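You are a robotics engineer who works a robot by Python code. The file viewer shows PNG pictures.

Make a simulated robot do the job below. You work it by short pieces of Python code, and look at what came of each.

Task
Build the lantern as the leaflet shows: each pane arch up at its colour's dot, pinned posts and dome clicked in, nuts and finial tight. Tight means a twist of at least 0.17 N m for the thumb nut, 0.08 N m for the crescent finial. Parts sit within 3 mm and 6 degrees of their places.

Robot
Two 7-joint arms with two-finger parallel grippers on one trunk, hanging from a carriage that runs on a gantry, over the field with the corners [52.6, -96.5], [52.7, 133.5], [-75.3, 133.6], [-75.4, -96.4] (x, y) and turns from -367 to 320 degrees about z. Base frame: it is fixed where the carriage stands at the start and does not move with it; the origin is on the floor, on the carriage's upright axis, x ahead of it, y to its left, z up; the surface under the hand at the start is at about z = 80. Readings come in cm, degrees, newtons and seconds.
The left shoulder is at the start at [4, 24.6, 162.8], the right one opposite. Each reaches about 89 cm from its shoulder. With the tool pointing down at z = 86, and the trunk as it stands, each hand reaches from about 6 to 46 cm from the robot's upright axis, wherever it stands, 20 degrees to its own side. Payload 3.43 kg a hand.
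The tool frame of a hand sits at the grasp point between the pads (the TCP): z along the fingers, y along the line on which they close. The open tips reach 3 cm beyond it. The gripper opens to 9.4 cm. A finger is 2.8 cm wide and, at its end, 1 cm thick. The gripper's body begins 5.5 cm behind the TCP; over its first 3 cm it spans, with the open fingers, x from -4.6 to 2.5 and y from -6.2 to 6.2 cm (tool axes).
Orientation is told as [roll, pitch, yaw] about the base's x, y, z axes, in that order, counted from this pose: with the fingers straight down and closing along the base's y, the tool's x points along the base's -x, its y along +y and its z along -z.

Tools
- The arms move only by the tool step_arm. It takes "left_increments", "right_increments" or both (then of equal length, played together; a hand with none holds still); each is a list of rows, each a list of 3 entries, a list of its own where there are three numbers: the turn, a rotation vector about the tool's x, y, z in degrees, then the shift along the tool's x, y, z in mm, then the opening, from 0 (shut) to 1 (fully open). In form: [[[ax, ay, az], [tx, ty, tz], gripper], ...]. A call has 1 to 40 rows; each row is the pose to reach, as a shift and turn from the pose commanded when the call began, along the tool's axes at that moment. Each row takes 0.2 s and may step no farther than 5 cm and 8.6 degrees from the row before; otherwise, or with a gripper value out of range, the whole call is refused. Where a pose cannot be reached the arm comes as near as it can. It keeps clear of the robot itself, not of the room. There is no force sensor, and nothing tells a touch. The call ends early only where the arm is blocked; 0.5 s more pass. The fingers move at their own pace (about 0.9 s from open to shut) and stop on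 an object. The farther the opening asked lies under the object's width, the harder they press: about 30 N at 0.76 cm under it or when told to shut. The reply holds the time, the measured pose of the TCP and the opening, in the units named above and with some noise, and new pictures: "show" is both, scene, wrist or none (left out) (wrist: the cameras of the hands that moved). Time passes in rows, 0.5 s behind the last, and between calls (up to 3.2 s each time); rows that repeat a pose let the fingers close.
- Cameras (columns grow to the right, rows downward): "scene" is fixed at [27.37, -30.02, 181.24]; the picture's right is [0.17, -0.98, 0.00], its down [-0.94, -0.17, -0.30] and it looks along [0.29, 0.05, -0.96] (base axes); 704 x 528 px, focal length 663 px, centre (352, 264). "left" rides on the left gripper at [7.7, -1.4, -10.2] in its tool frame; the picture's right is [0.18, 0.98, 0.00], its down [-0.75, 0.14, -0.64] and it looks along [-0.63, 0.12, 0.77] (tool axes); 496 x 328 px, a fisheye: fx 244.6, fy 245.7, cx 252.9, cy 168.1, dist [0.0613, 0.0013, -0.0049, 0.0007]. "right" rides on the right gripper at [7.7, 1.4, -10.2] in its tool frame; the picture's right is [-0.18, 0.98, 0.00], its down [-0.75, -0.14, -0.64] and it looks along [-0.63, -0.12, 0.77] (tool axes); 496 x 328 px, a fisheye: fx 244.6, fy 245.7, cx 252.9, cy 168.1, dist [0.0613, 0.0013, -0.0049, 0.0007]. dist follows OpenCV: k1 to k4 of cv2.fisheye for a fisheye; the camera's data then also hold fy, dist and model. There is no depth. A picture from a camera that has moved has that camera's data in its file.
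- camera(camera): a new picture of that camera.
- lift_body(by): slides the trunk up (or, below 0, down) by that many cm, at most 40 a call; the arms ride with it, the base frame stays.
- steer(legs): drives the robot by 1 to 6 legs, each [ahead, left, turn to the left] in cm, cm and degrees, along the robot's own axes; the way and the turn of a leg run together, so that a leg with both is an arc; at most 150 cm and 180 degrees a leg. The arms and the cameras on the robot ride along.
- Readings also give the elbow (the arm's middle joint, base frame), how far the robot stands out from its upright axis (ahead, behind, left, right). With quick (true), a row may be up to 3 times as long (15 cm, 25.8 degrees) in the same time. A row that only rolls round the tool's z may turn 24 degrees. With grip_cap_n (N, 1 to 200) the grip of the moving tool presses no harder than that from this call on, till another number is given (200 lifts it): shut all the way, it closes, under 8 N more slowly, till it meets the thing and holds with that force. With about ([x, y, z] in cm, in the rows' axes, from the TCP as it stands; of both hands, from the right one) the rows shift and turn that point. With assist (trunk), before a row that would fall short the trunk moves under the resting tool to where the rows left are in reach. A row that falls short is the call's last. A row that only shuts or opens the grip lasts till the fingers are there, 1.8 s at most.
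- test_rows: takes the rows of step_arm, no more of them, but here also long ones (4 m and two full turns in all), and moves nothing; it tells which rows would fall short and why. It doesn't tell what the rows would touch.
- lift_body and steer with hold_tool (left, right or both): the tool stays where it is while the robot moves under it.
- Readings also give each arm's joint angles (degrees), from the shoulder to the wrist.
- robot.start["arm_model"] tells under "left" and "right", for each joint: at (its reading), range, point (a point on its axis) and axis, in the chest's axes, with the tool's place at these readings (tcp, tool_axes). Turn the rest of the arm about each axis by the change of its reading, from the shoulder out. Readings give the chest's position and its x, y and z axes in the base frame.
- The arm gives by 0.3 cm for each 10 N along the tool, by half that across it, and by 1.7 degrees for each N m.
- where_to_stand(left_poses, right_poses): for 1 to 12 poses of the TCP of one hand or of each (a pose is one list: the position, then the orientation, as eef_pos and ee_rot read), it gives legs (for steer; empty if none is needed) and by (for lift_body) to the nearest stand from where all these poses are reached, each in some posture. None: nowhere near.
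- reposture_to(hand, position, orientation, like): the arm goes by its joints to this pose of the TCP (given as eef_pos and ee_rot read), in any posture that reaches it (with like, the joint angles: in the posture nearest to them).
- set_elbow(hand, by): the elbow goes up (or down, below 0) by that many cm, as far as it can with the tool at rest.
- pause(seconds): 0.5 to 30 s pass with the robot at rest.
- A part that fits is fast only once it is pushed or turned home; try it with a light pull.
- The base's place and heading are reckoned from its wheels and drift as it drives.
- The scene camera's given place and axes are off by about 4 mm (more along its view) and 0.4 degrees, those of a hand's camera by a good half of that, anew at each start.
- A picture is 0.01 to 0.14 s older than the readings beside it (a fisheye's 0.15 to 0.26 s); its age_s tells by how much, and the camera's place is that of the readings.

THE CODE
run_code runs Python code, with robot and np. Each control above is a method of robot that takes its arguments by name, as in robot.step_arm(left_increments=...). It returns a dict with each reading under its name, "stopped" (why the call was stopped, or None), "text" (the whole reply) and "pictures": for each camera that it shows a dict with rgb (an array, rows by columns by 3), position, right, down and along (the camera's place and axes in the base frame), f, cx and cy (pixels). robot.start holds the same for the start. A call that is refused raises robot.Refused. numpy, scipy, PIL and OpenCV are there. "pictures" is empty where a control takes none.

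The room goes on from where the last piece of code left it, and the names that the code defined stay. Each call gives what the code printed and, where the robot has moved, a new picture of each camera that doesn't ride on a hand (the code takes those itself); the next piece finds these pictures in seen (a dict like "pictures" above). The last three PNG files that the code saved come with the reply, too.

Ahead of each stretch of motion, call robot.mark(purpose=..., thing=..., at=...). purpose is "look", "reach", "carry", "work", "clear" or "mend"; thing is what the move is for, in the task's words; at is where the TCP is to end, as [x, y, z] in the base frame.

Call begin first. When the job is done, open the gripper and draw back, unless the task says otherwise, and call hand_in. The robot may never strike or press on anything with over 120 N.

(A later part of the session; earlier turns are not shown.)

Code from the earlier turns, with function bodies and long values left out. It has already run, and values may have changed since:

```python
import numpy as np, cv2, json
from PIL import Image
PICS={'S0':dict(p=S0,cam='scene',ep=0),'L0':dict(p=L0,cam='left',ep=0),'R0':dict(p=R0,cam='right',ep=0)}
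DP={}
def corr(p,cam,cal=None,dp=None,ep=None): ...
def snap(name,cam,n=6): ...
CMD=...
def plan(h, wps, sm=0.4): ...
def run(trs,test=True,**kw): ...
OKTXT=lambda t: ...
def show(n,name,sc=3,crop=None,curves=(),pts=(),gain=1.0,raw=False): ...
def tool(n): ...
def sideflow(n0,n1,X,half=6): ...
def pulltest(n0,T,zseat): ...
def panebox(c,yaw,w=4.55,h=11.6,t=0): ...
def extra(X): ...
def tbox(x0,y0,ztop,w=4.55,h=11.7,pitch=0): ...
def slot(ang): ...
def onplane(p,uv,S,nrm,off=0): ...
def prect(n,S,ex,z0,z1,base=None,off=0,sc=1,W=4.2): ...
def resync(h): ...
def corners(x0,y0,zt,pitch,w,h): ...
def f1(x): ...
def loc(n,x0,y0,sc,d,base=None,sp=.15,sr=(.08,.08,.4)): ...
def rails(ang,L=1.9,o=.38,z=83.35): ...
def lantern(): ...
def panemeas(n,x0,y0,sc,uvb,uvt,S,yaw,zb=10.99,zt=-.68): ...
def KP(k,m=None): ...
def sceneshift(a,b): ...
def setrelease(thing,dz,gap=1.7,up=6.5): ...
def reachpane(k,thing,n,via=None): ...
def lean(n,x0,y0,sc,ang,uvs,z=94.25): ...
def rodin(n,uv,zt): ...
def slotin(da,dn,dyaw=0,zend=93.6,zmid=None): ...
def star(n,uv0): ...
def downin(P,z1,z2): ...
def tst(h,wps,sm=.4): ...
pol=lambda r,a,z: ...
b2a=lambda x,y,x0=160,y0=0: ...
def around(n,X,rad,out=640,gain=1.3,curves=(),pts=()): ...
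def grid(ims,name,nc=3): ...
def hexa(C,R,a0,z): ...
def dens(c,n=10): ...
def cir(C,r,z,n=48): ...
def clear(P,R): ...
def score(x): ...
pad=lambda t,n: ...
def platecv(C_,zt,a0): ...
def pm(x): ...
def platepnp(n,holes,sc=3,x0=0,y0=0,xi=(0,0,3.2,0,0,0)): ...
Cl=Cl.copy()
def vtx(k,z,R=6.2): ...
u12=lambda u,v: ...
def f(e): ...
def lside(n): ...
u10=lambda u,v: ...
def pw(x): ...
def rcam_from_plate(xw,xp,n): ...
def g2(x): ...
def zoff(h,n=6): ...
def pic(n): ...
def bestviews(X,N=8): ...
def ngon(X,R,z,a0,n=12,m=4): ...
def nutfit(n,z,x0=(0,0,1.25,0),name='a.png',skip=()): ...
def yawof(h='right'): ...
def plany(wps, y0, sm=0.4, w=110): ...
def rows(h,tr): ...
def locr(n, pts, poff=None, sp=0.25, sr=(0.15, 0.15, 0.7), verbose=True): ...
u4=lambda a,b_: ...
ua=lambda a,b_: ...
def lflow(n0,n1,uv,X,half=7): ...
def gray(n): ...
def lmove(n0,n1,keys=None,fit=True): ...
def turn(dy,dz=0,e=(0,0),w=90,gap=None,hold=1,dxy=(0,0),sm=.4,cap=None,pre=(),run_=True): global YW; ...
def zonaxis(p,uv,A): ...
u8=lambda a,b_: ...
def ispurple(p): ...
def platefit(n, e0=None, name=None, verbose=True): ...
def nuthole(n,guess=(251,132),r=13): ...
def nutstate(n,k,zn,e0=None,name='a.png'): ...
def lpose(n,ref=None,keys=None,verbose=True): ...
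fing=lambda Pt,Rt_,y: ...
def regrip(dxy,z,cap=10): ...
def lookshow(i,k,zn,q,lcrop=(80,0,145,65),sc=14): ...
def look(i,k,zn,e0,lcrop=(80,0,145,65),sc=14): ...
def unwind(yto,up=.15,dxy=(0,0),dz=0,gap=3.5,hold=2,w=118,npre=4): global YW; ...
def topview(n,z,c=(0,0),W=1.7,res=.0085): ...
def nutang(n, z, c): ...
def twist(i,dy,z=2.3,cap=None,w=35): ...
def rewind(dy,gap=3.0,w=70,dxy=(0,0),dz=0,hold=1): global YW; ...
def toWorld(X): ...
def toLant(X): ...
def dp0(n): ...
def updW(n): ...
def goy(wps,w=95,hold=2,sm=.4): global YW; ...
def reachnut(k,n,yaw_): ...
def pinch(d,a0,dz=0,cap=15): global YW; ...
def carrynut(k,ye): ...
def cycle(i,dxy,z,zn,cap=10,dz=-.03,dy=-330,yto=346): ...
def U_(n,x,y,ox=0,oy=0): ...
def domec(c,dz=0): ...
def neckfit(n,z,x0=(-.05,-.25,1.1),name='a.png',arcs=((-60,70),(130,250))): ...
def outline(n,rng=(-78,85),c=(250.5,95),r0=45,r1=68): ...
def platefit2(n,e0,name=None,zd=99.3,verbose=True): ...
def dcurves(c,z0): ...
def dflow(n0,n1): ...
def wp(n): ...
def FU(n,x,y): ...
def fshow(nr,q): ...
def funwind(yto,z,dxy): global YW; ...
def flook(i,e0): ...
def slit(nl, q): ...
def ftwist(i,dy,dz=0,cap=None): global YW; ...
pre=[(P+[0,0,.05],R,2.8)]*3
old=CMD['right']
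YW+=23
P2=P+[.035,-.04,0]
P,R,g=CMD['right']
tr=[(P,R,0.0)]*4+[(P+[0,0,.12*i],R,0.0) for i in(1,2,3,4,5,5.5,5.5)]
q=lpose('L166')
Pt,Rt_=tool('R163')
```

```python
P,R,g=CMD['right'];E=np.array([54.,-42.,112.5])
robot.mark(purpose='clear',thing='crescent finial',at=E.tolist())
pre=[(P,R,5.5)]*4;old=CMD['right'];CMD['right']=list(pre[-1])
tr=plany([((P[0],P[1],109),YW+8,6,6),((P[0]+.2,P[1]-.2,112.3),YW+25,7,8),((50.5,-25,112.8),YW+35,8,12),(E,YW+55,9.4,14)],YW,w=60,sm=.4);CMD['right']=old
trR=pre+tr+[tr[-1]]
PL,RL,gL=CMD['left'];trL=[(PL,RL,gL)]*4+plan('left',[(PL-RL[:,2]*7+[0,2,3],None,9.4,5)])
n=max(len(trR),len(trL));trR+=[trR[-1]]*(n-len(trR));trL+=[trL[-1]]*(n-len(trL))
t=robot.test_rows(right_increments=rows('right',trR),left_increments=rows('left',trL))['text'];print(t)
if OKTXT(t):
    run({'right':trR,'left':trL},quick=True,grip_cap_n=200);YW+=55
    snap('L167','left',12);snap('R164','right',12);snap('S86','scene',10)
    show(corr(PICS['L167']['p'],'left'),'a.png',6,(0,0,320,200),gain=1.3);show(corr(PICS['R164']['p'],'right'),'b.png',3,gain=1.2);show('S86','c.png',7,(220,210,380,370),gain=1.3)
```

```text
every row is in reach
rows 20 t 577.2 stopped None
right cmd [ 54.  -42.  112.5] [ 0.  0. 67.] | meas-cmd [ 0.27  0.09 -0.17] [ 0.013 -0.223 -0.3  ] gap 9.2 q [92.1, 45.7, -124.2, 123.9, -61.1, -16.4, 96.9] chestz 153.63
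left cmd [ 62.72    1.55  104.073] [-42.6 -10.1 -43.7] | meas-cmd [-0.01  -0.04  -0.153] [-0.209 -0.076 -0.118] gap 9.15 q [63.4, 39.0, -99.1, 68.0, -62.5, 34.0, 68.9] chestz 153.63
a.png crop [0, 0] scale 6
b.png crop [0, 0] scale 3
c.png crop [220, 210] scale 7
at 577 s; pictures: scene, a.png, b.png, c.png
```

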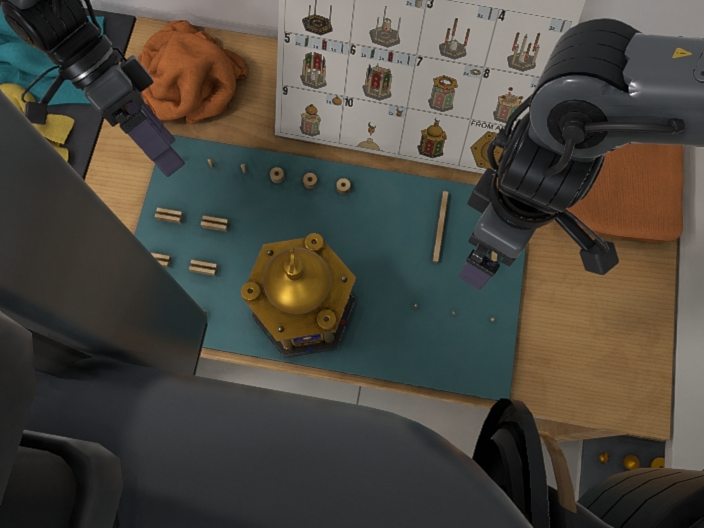

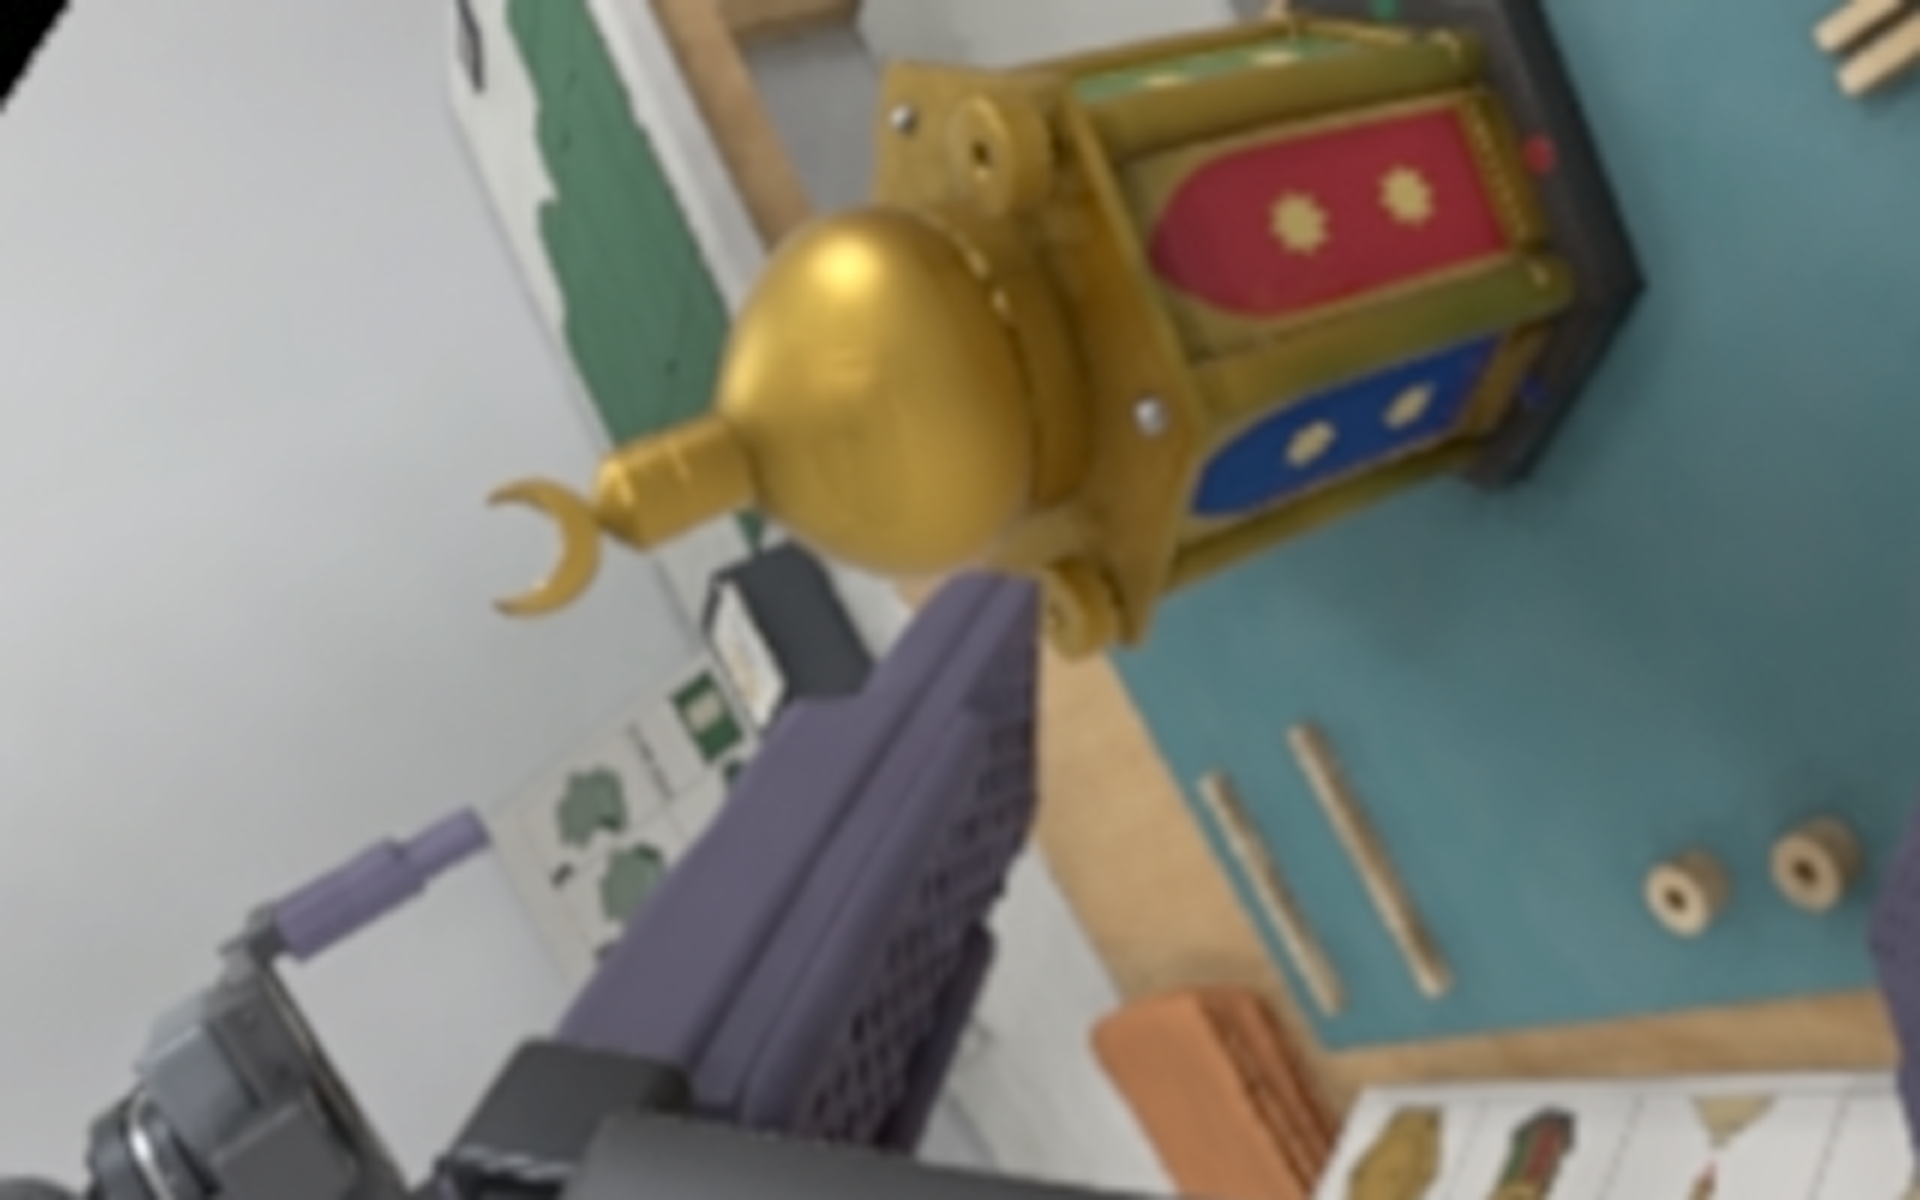

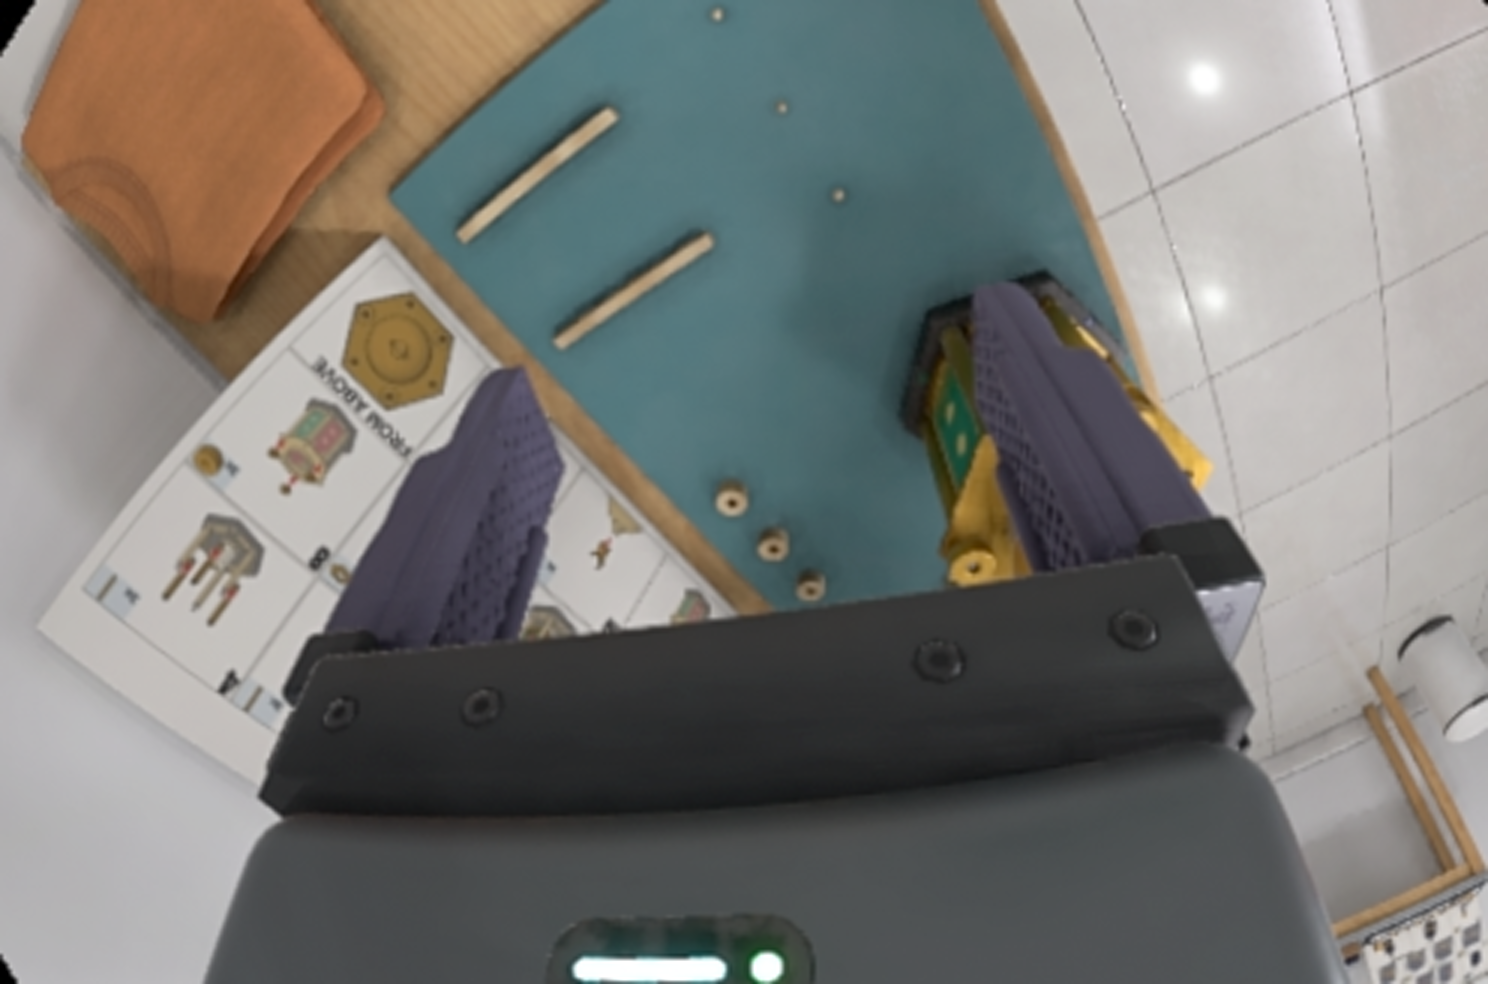

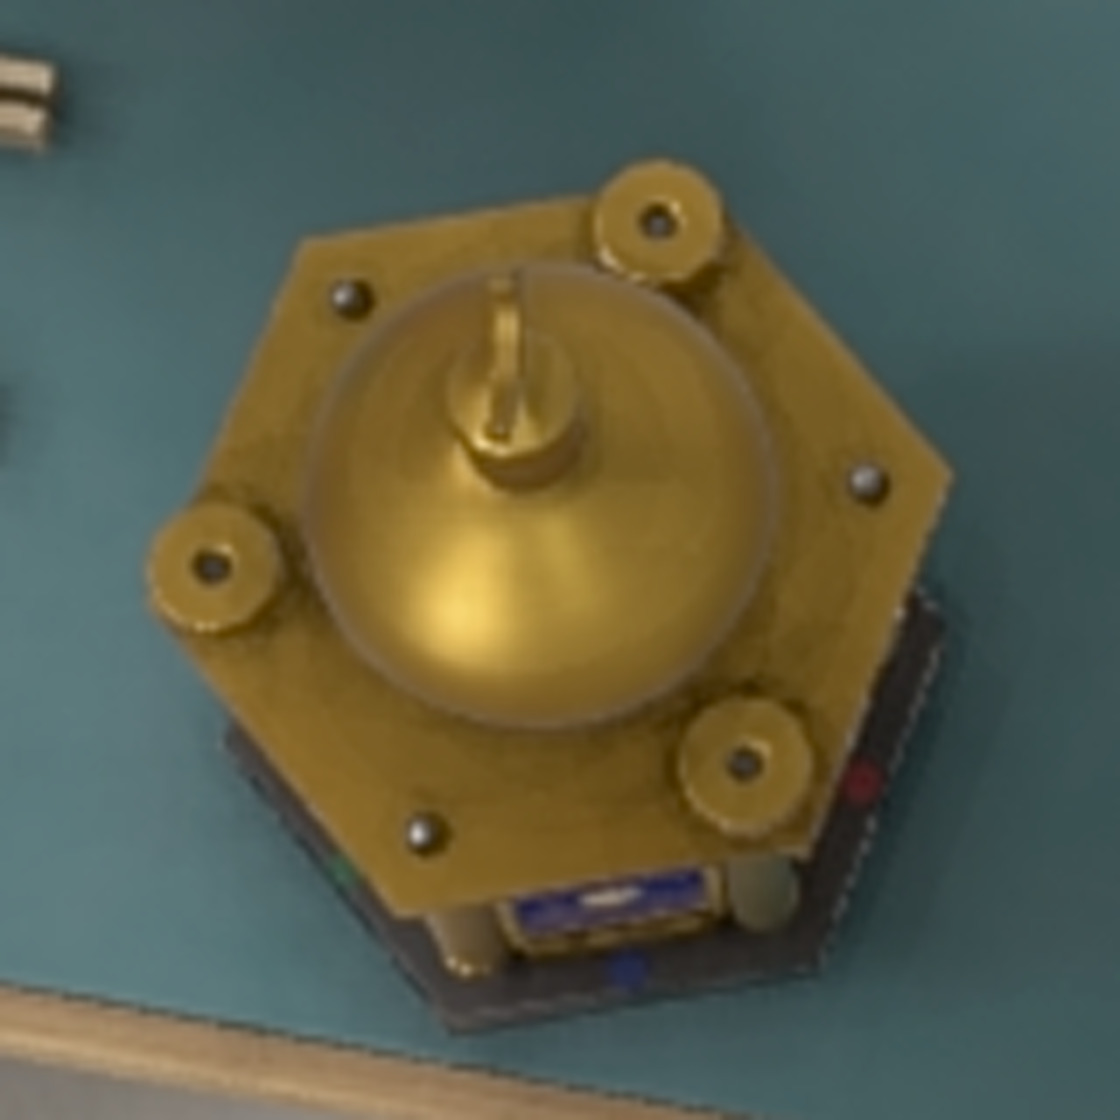

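```python
a=robot.start['pictures']['scene']['rgb'] if 'scene' in robot.start.get('pictures',{}) else None
b=PICS['S86']['p']['rgb']
im=np.hstack([a,b]) if a is not None else b
Image.fromarray(cv2.resize(np.ascontiguousarray(im.astype(np.uint8)),None,fx=1.4,fy=1.4,interpolation=cv2.INTER_CUBIC)).save('a.png')
```

```text
at 577 s; pictures: a.png
```

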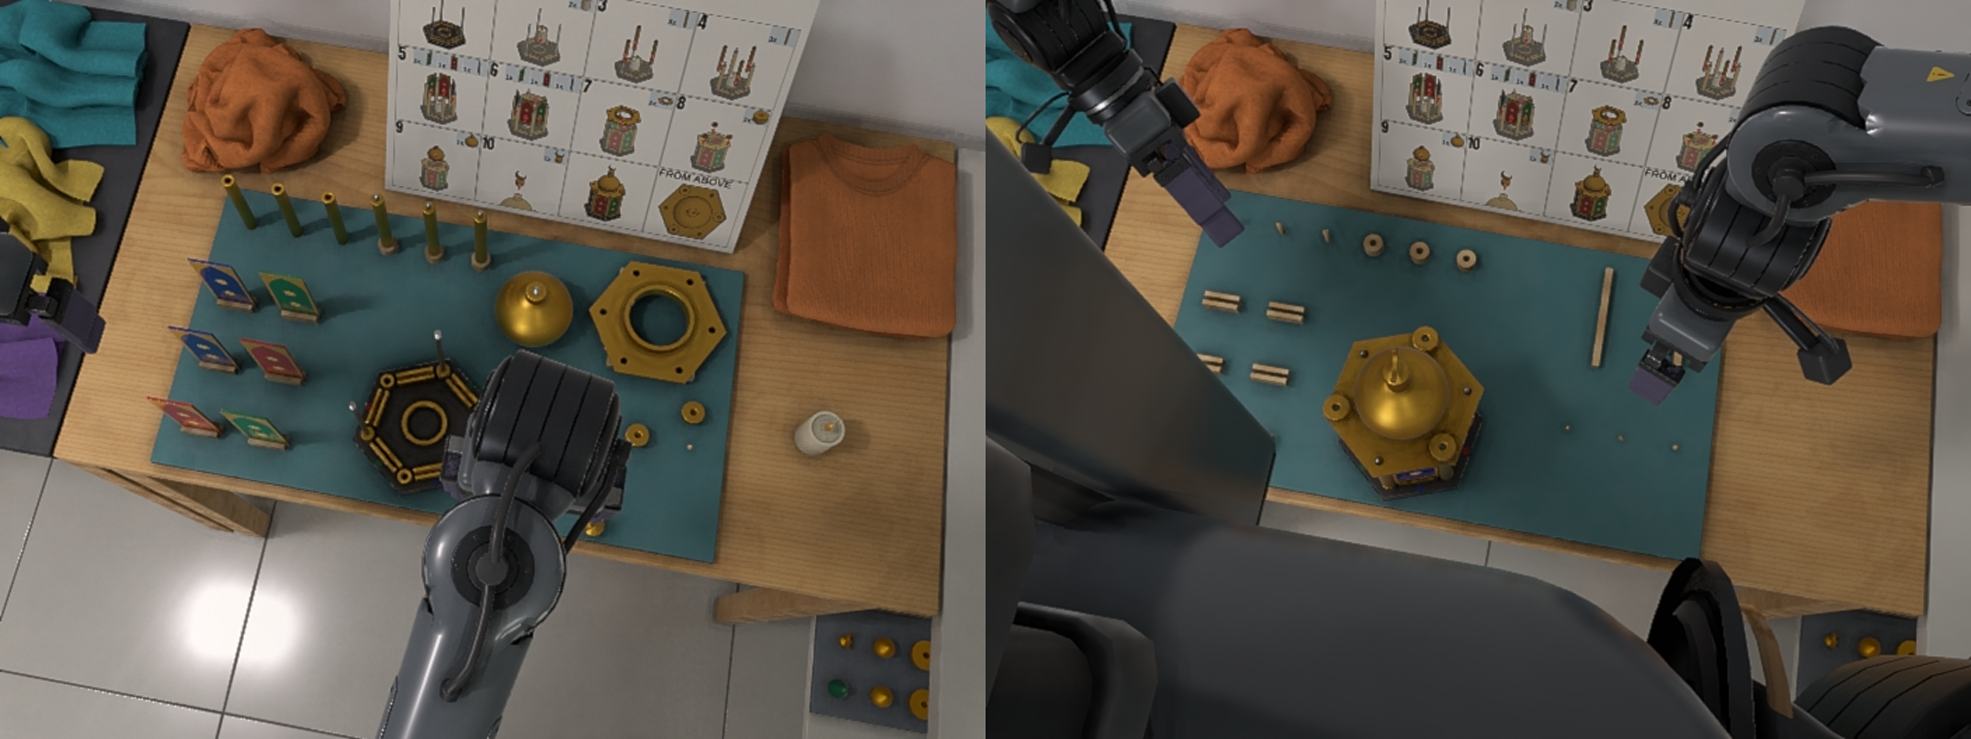

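Request:
hand_in()

```text
Handed in.
```

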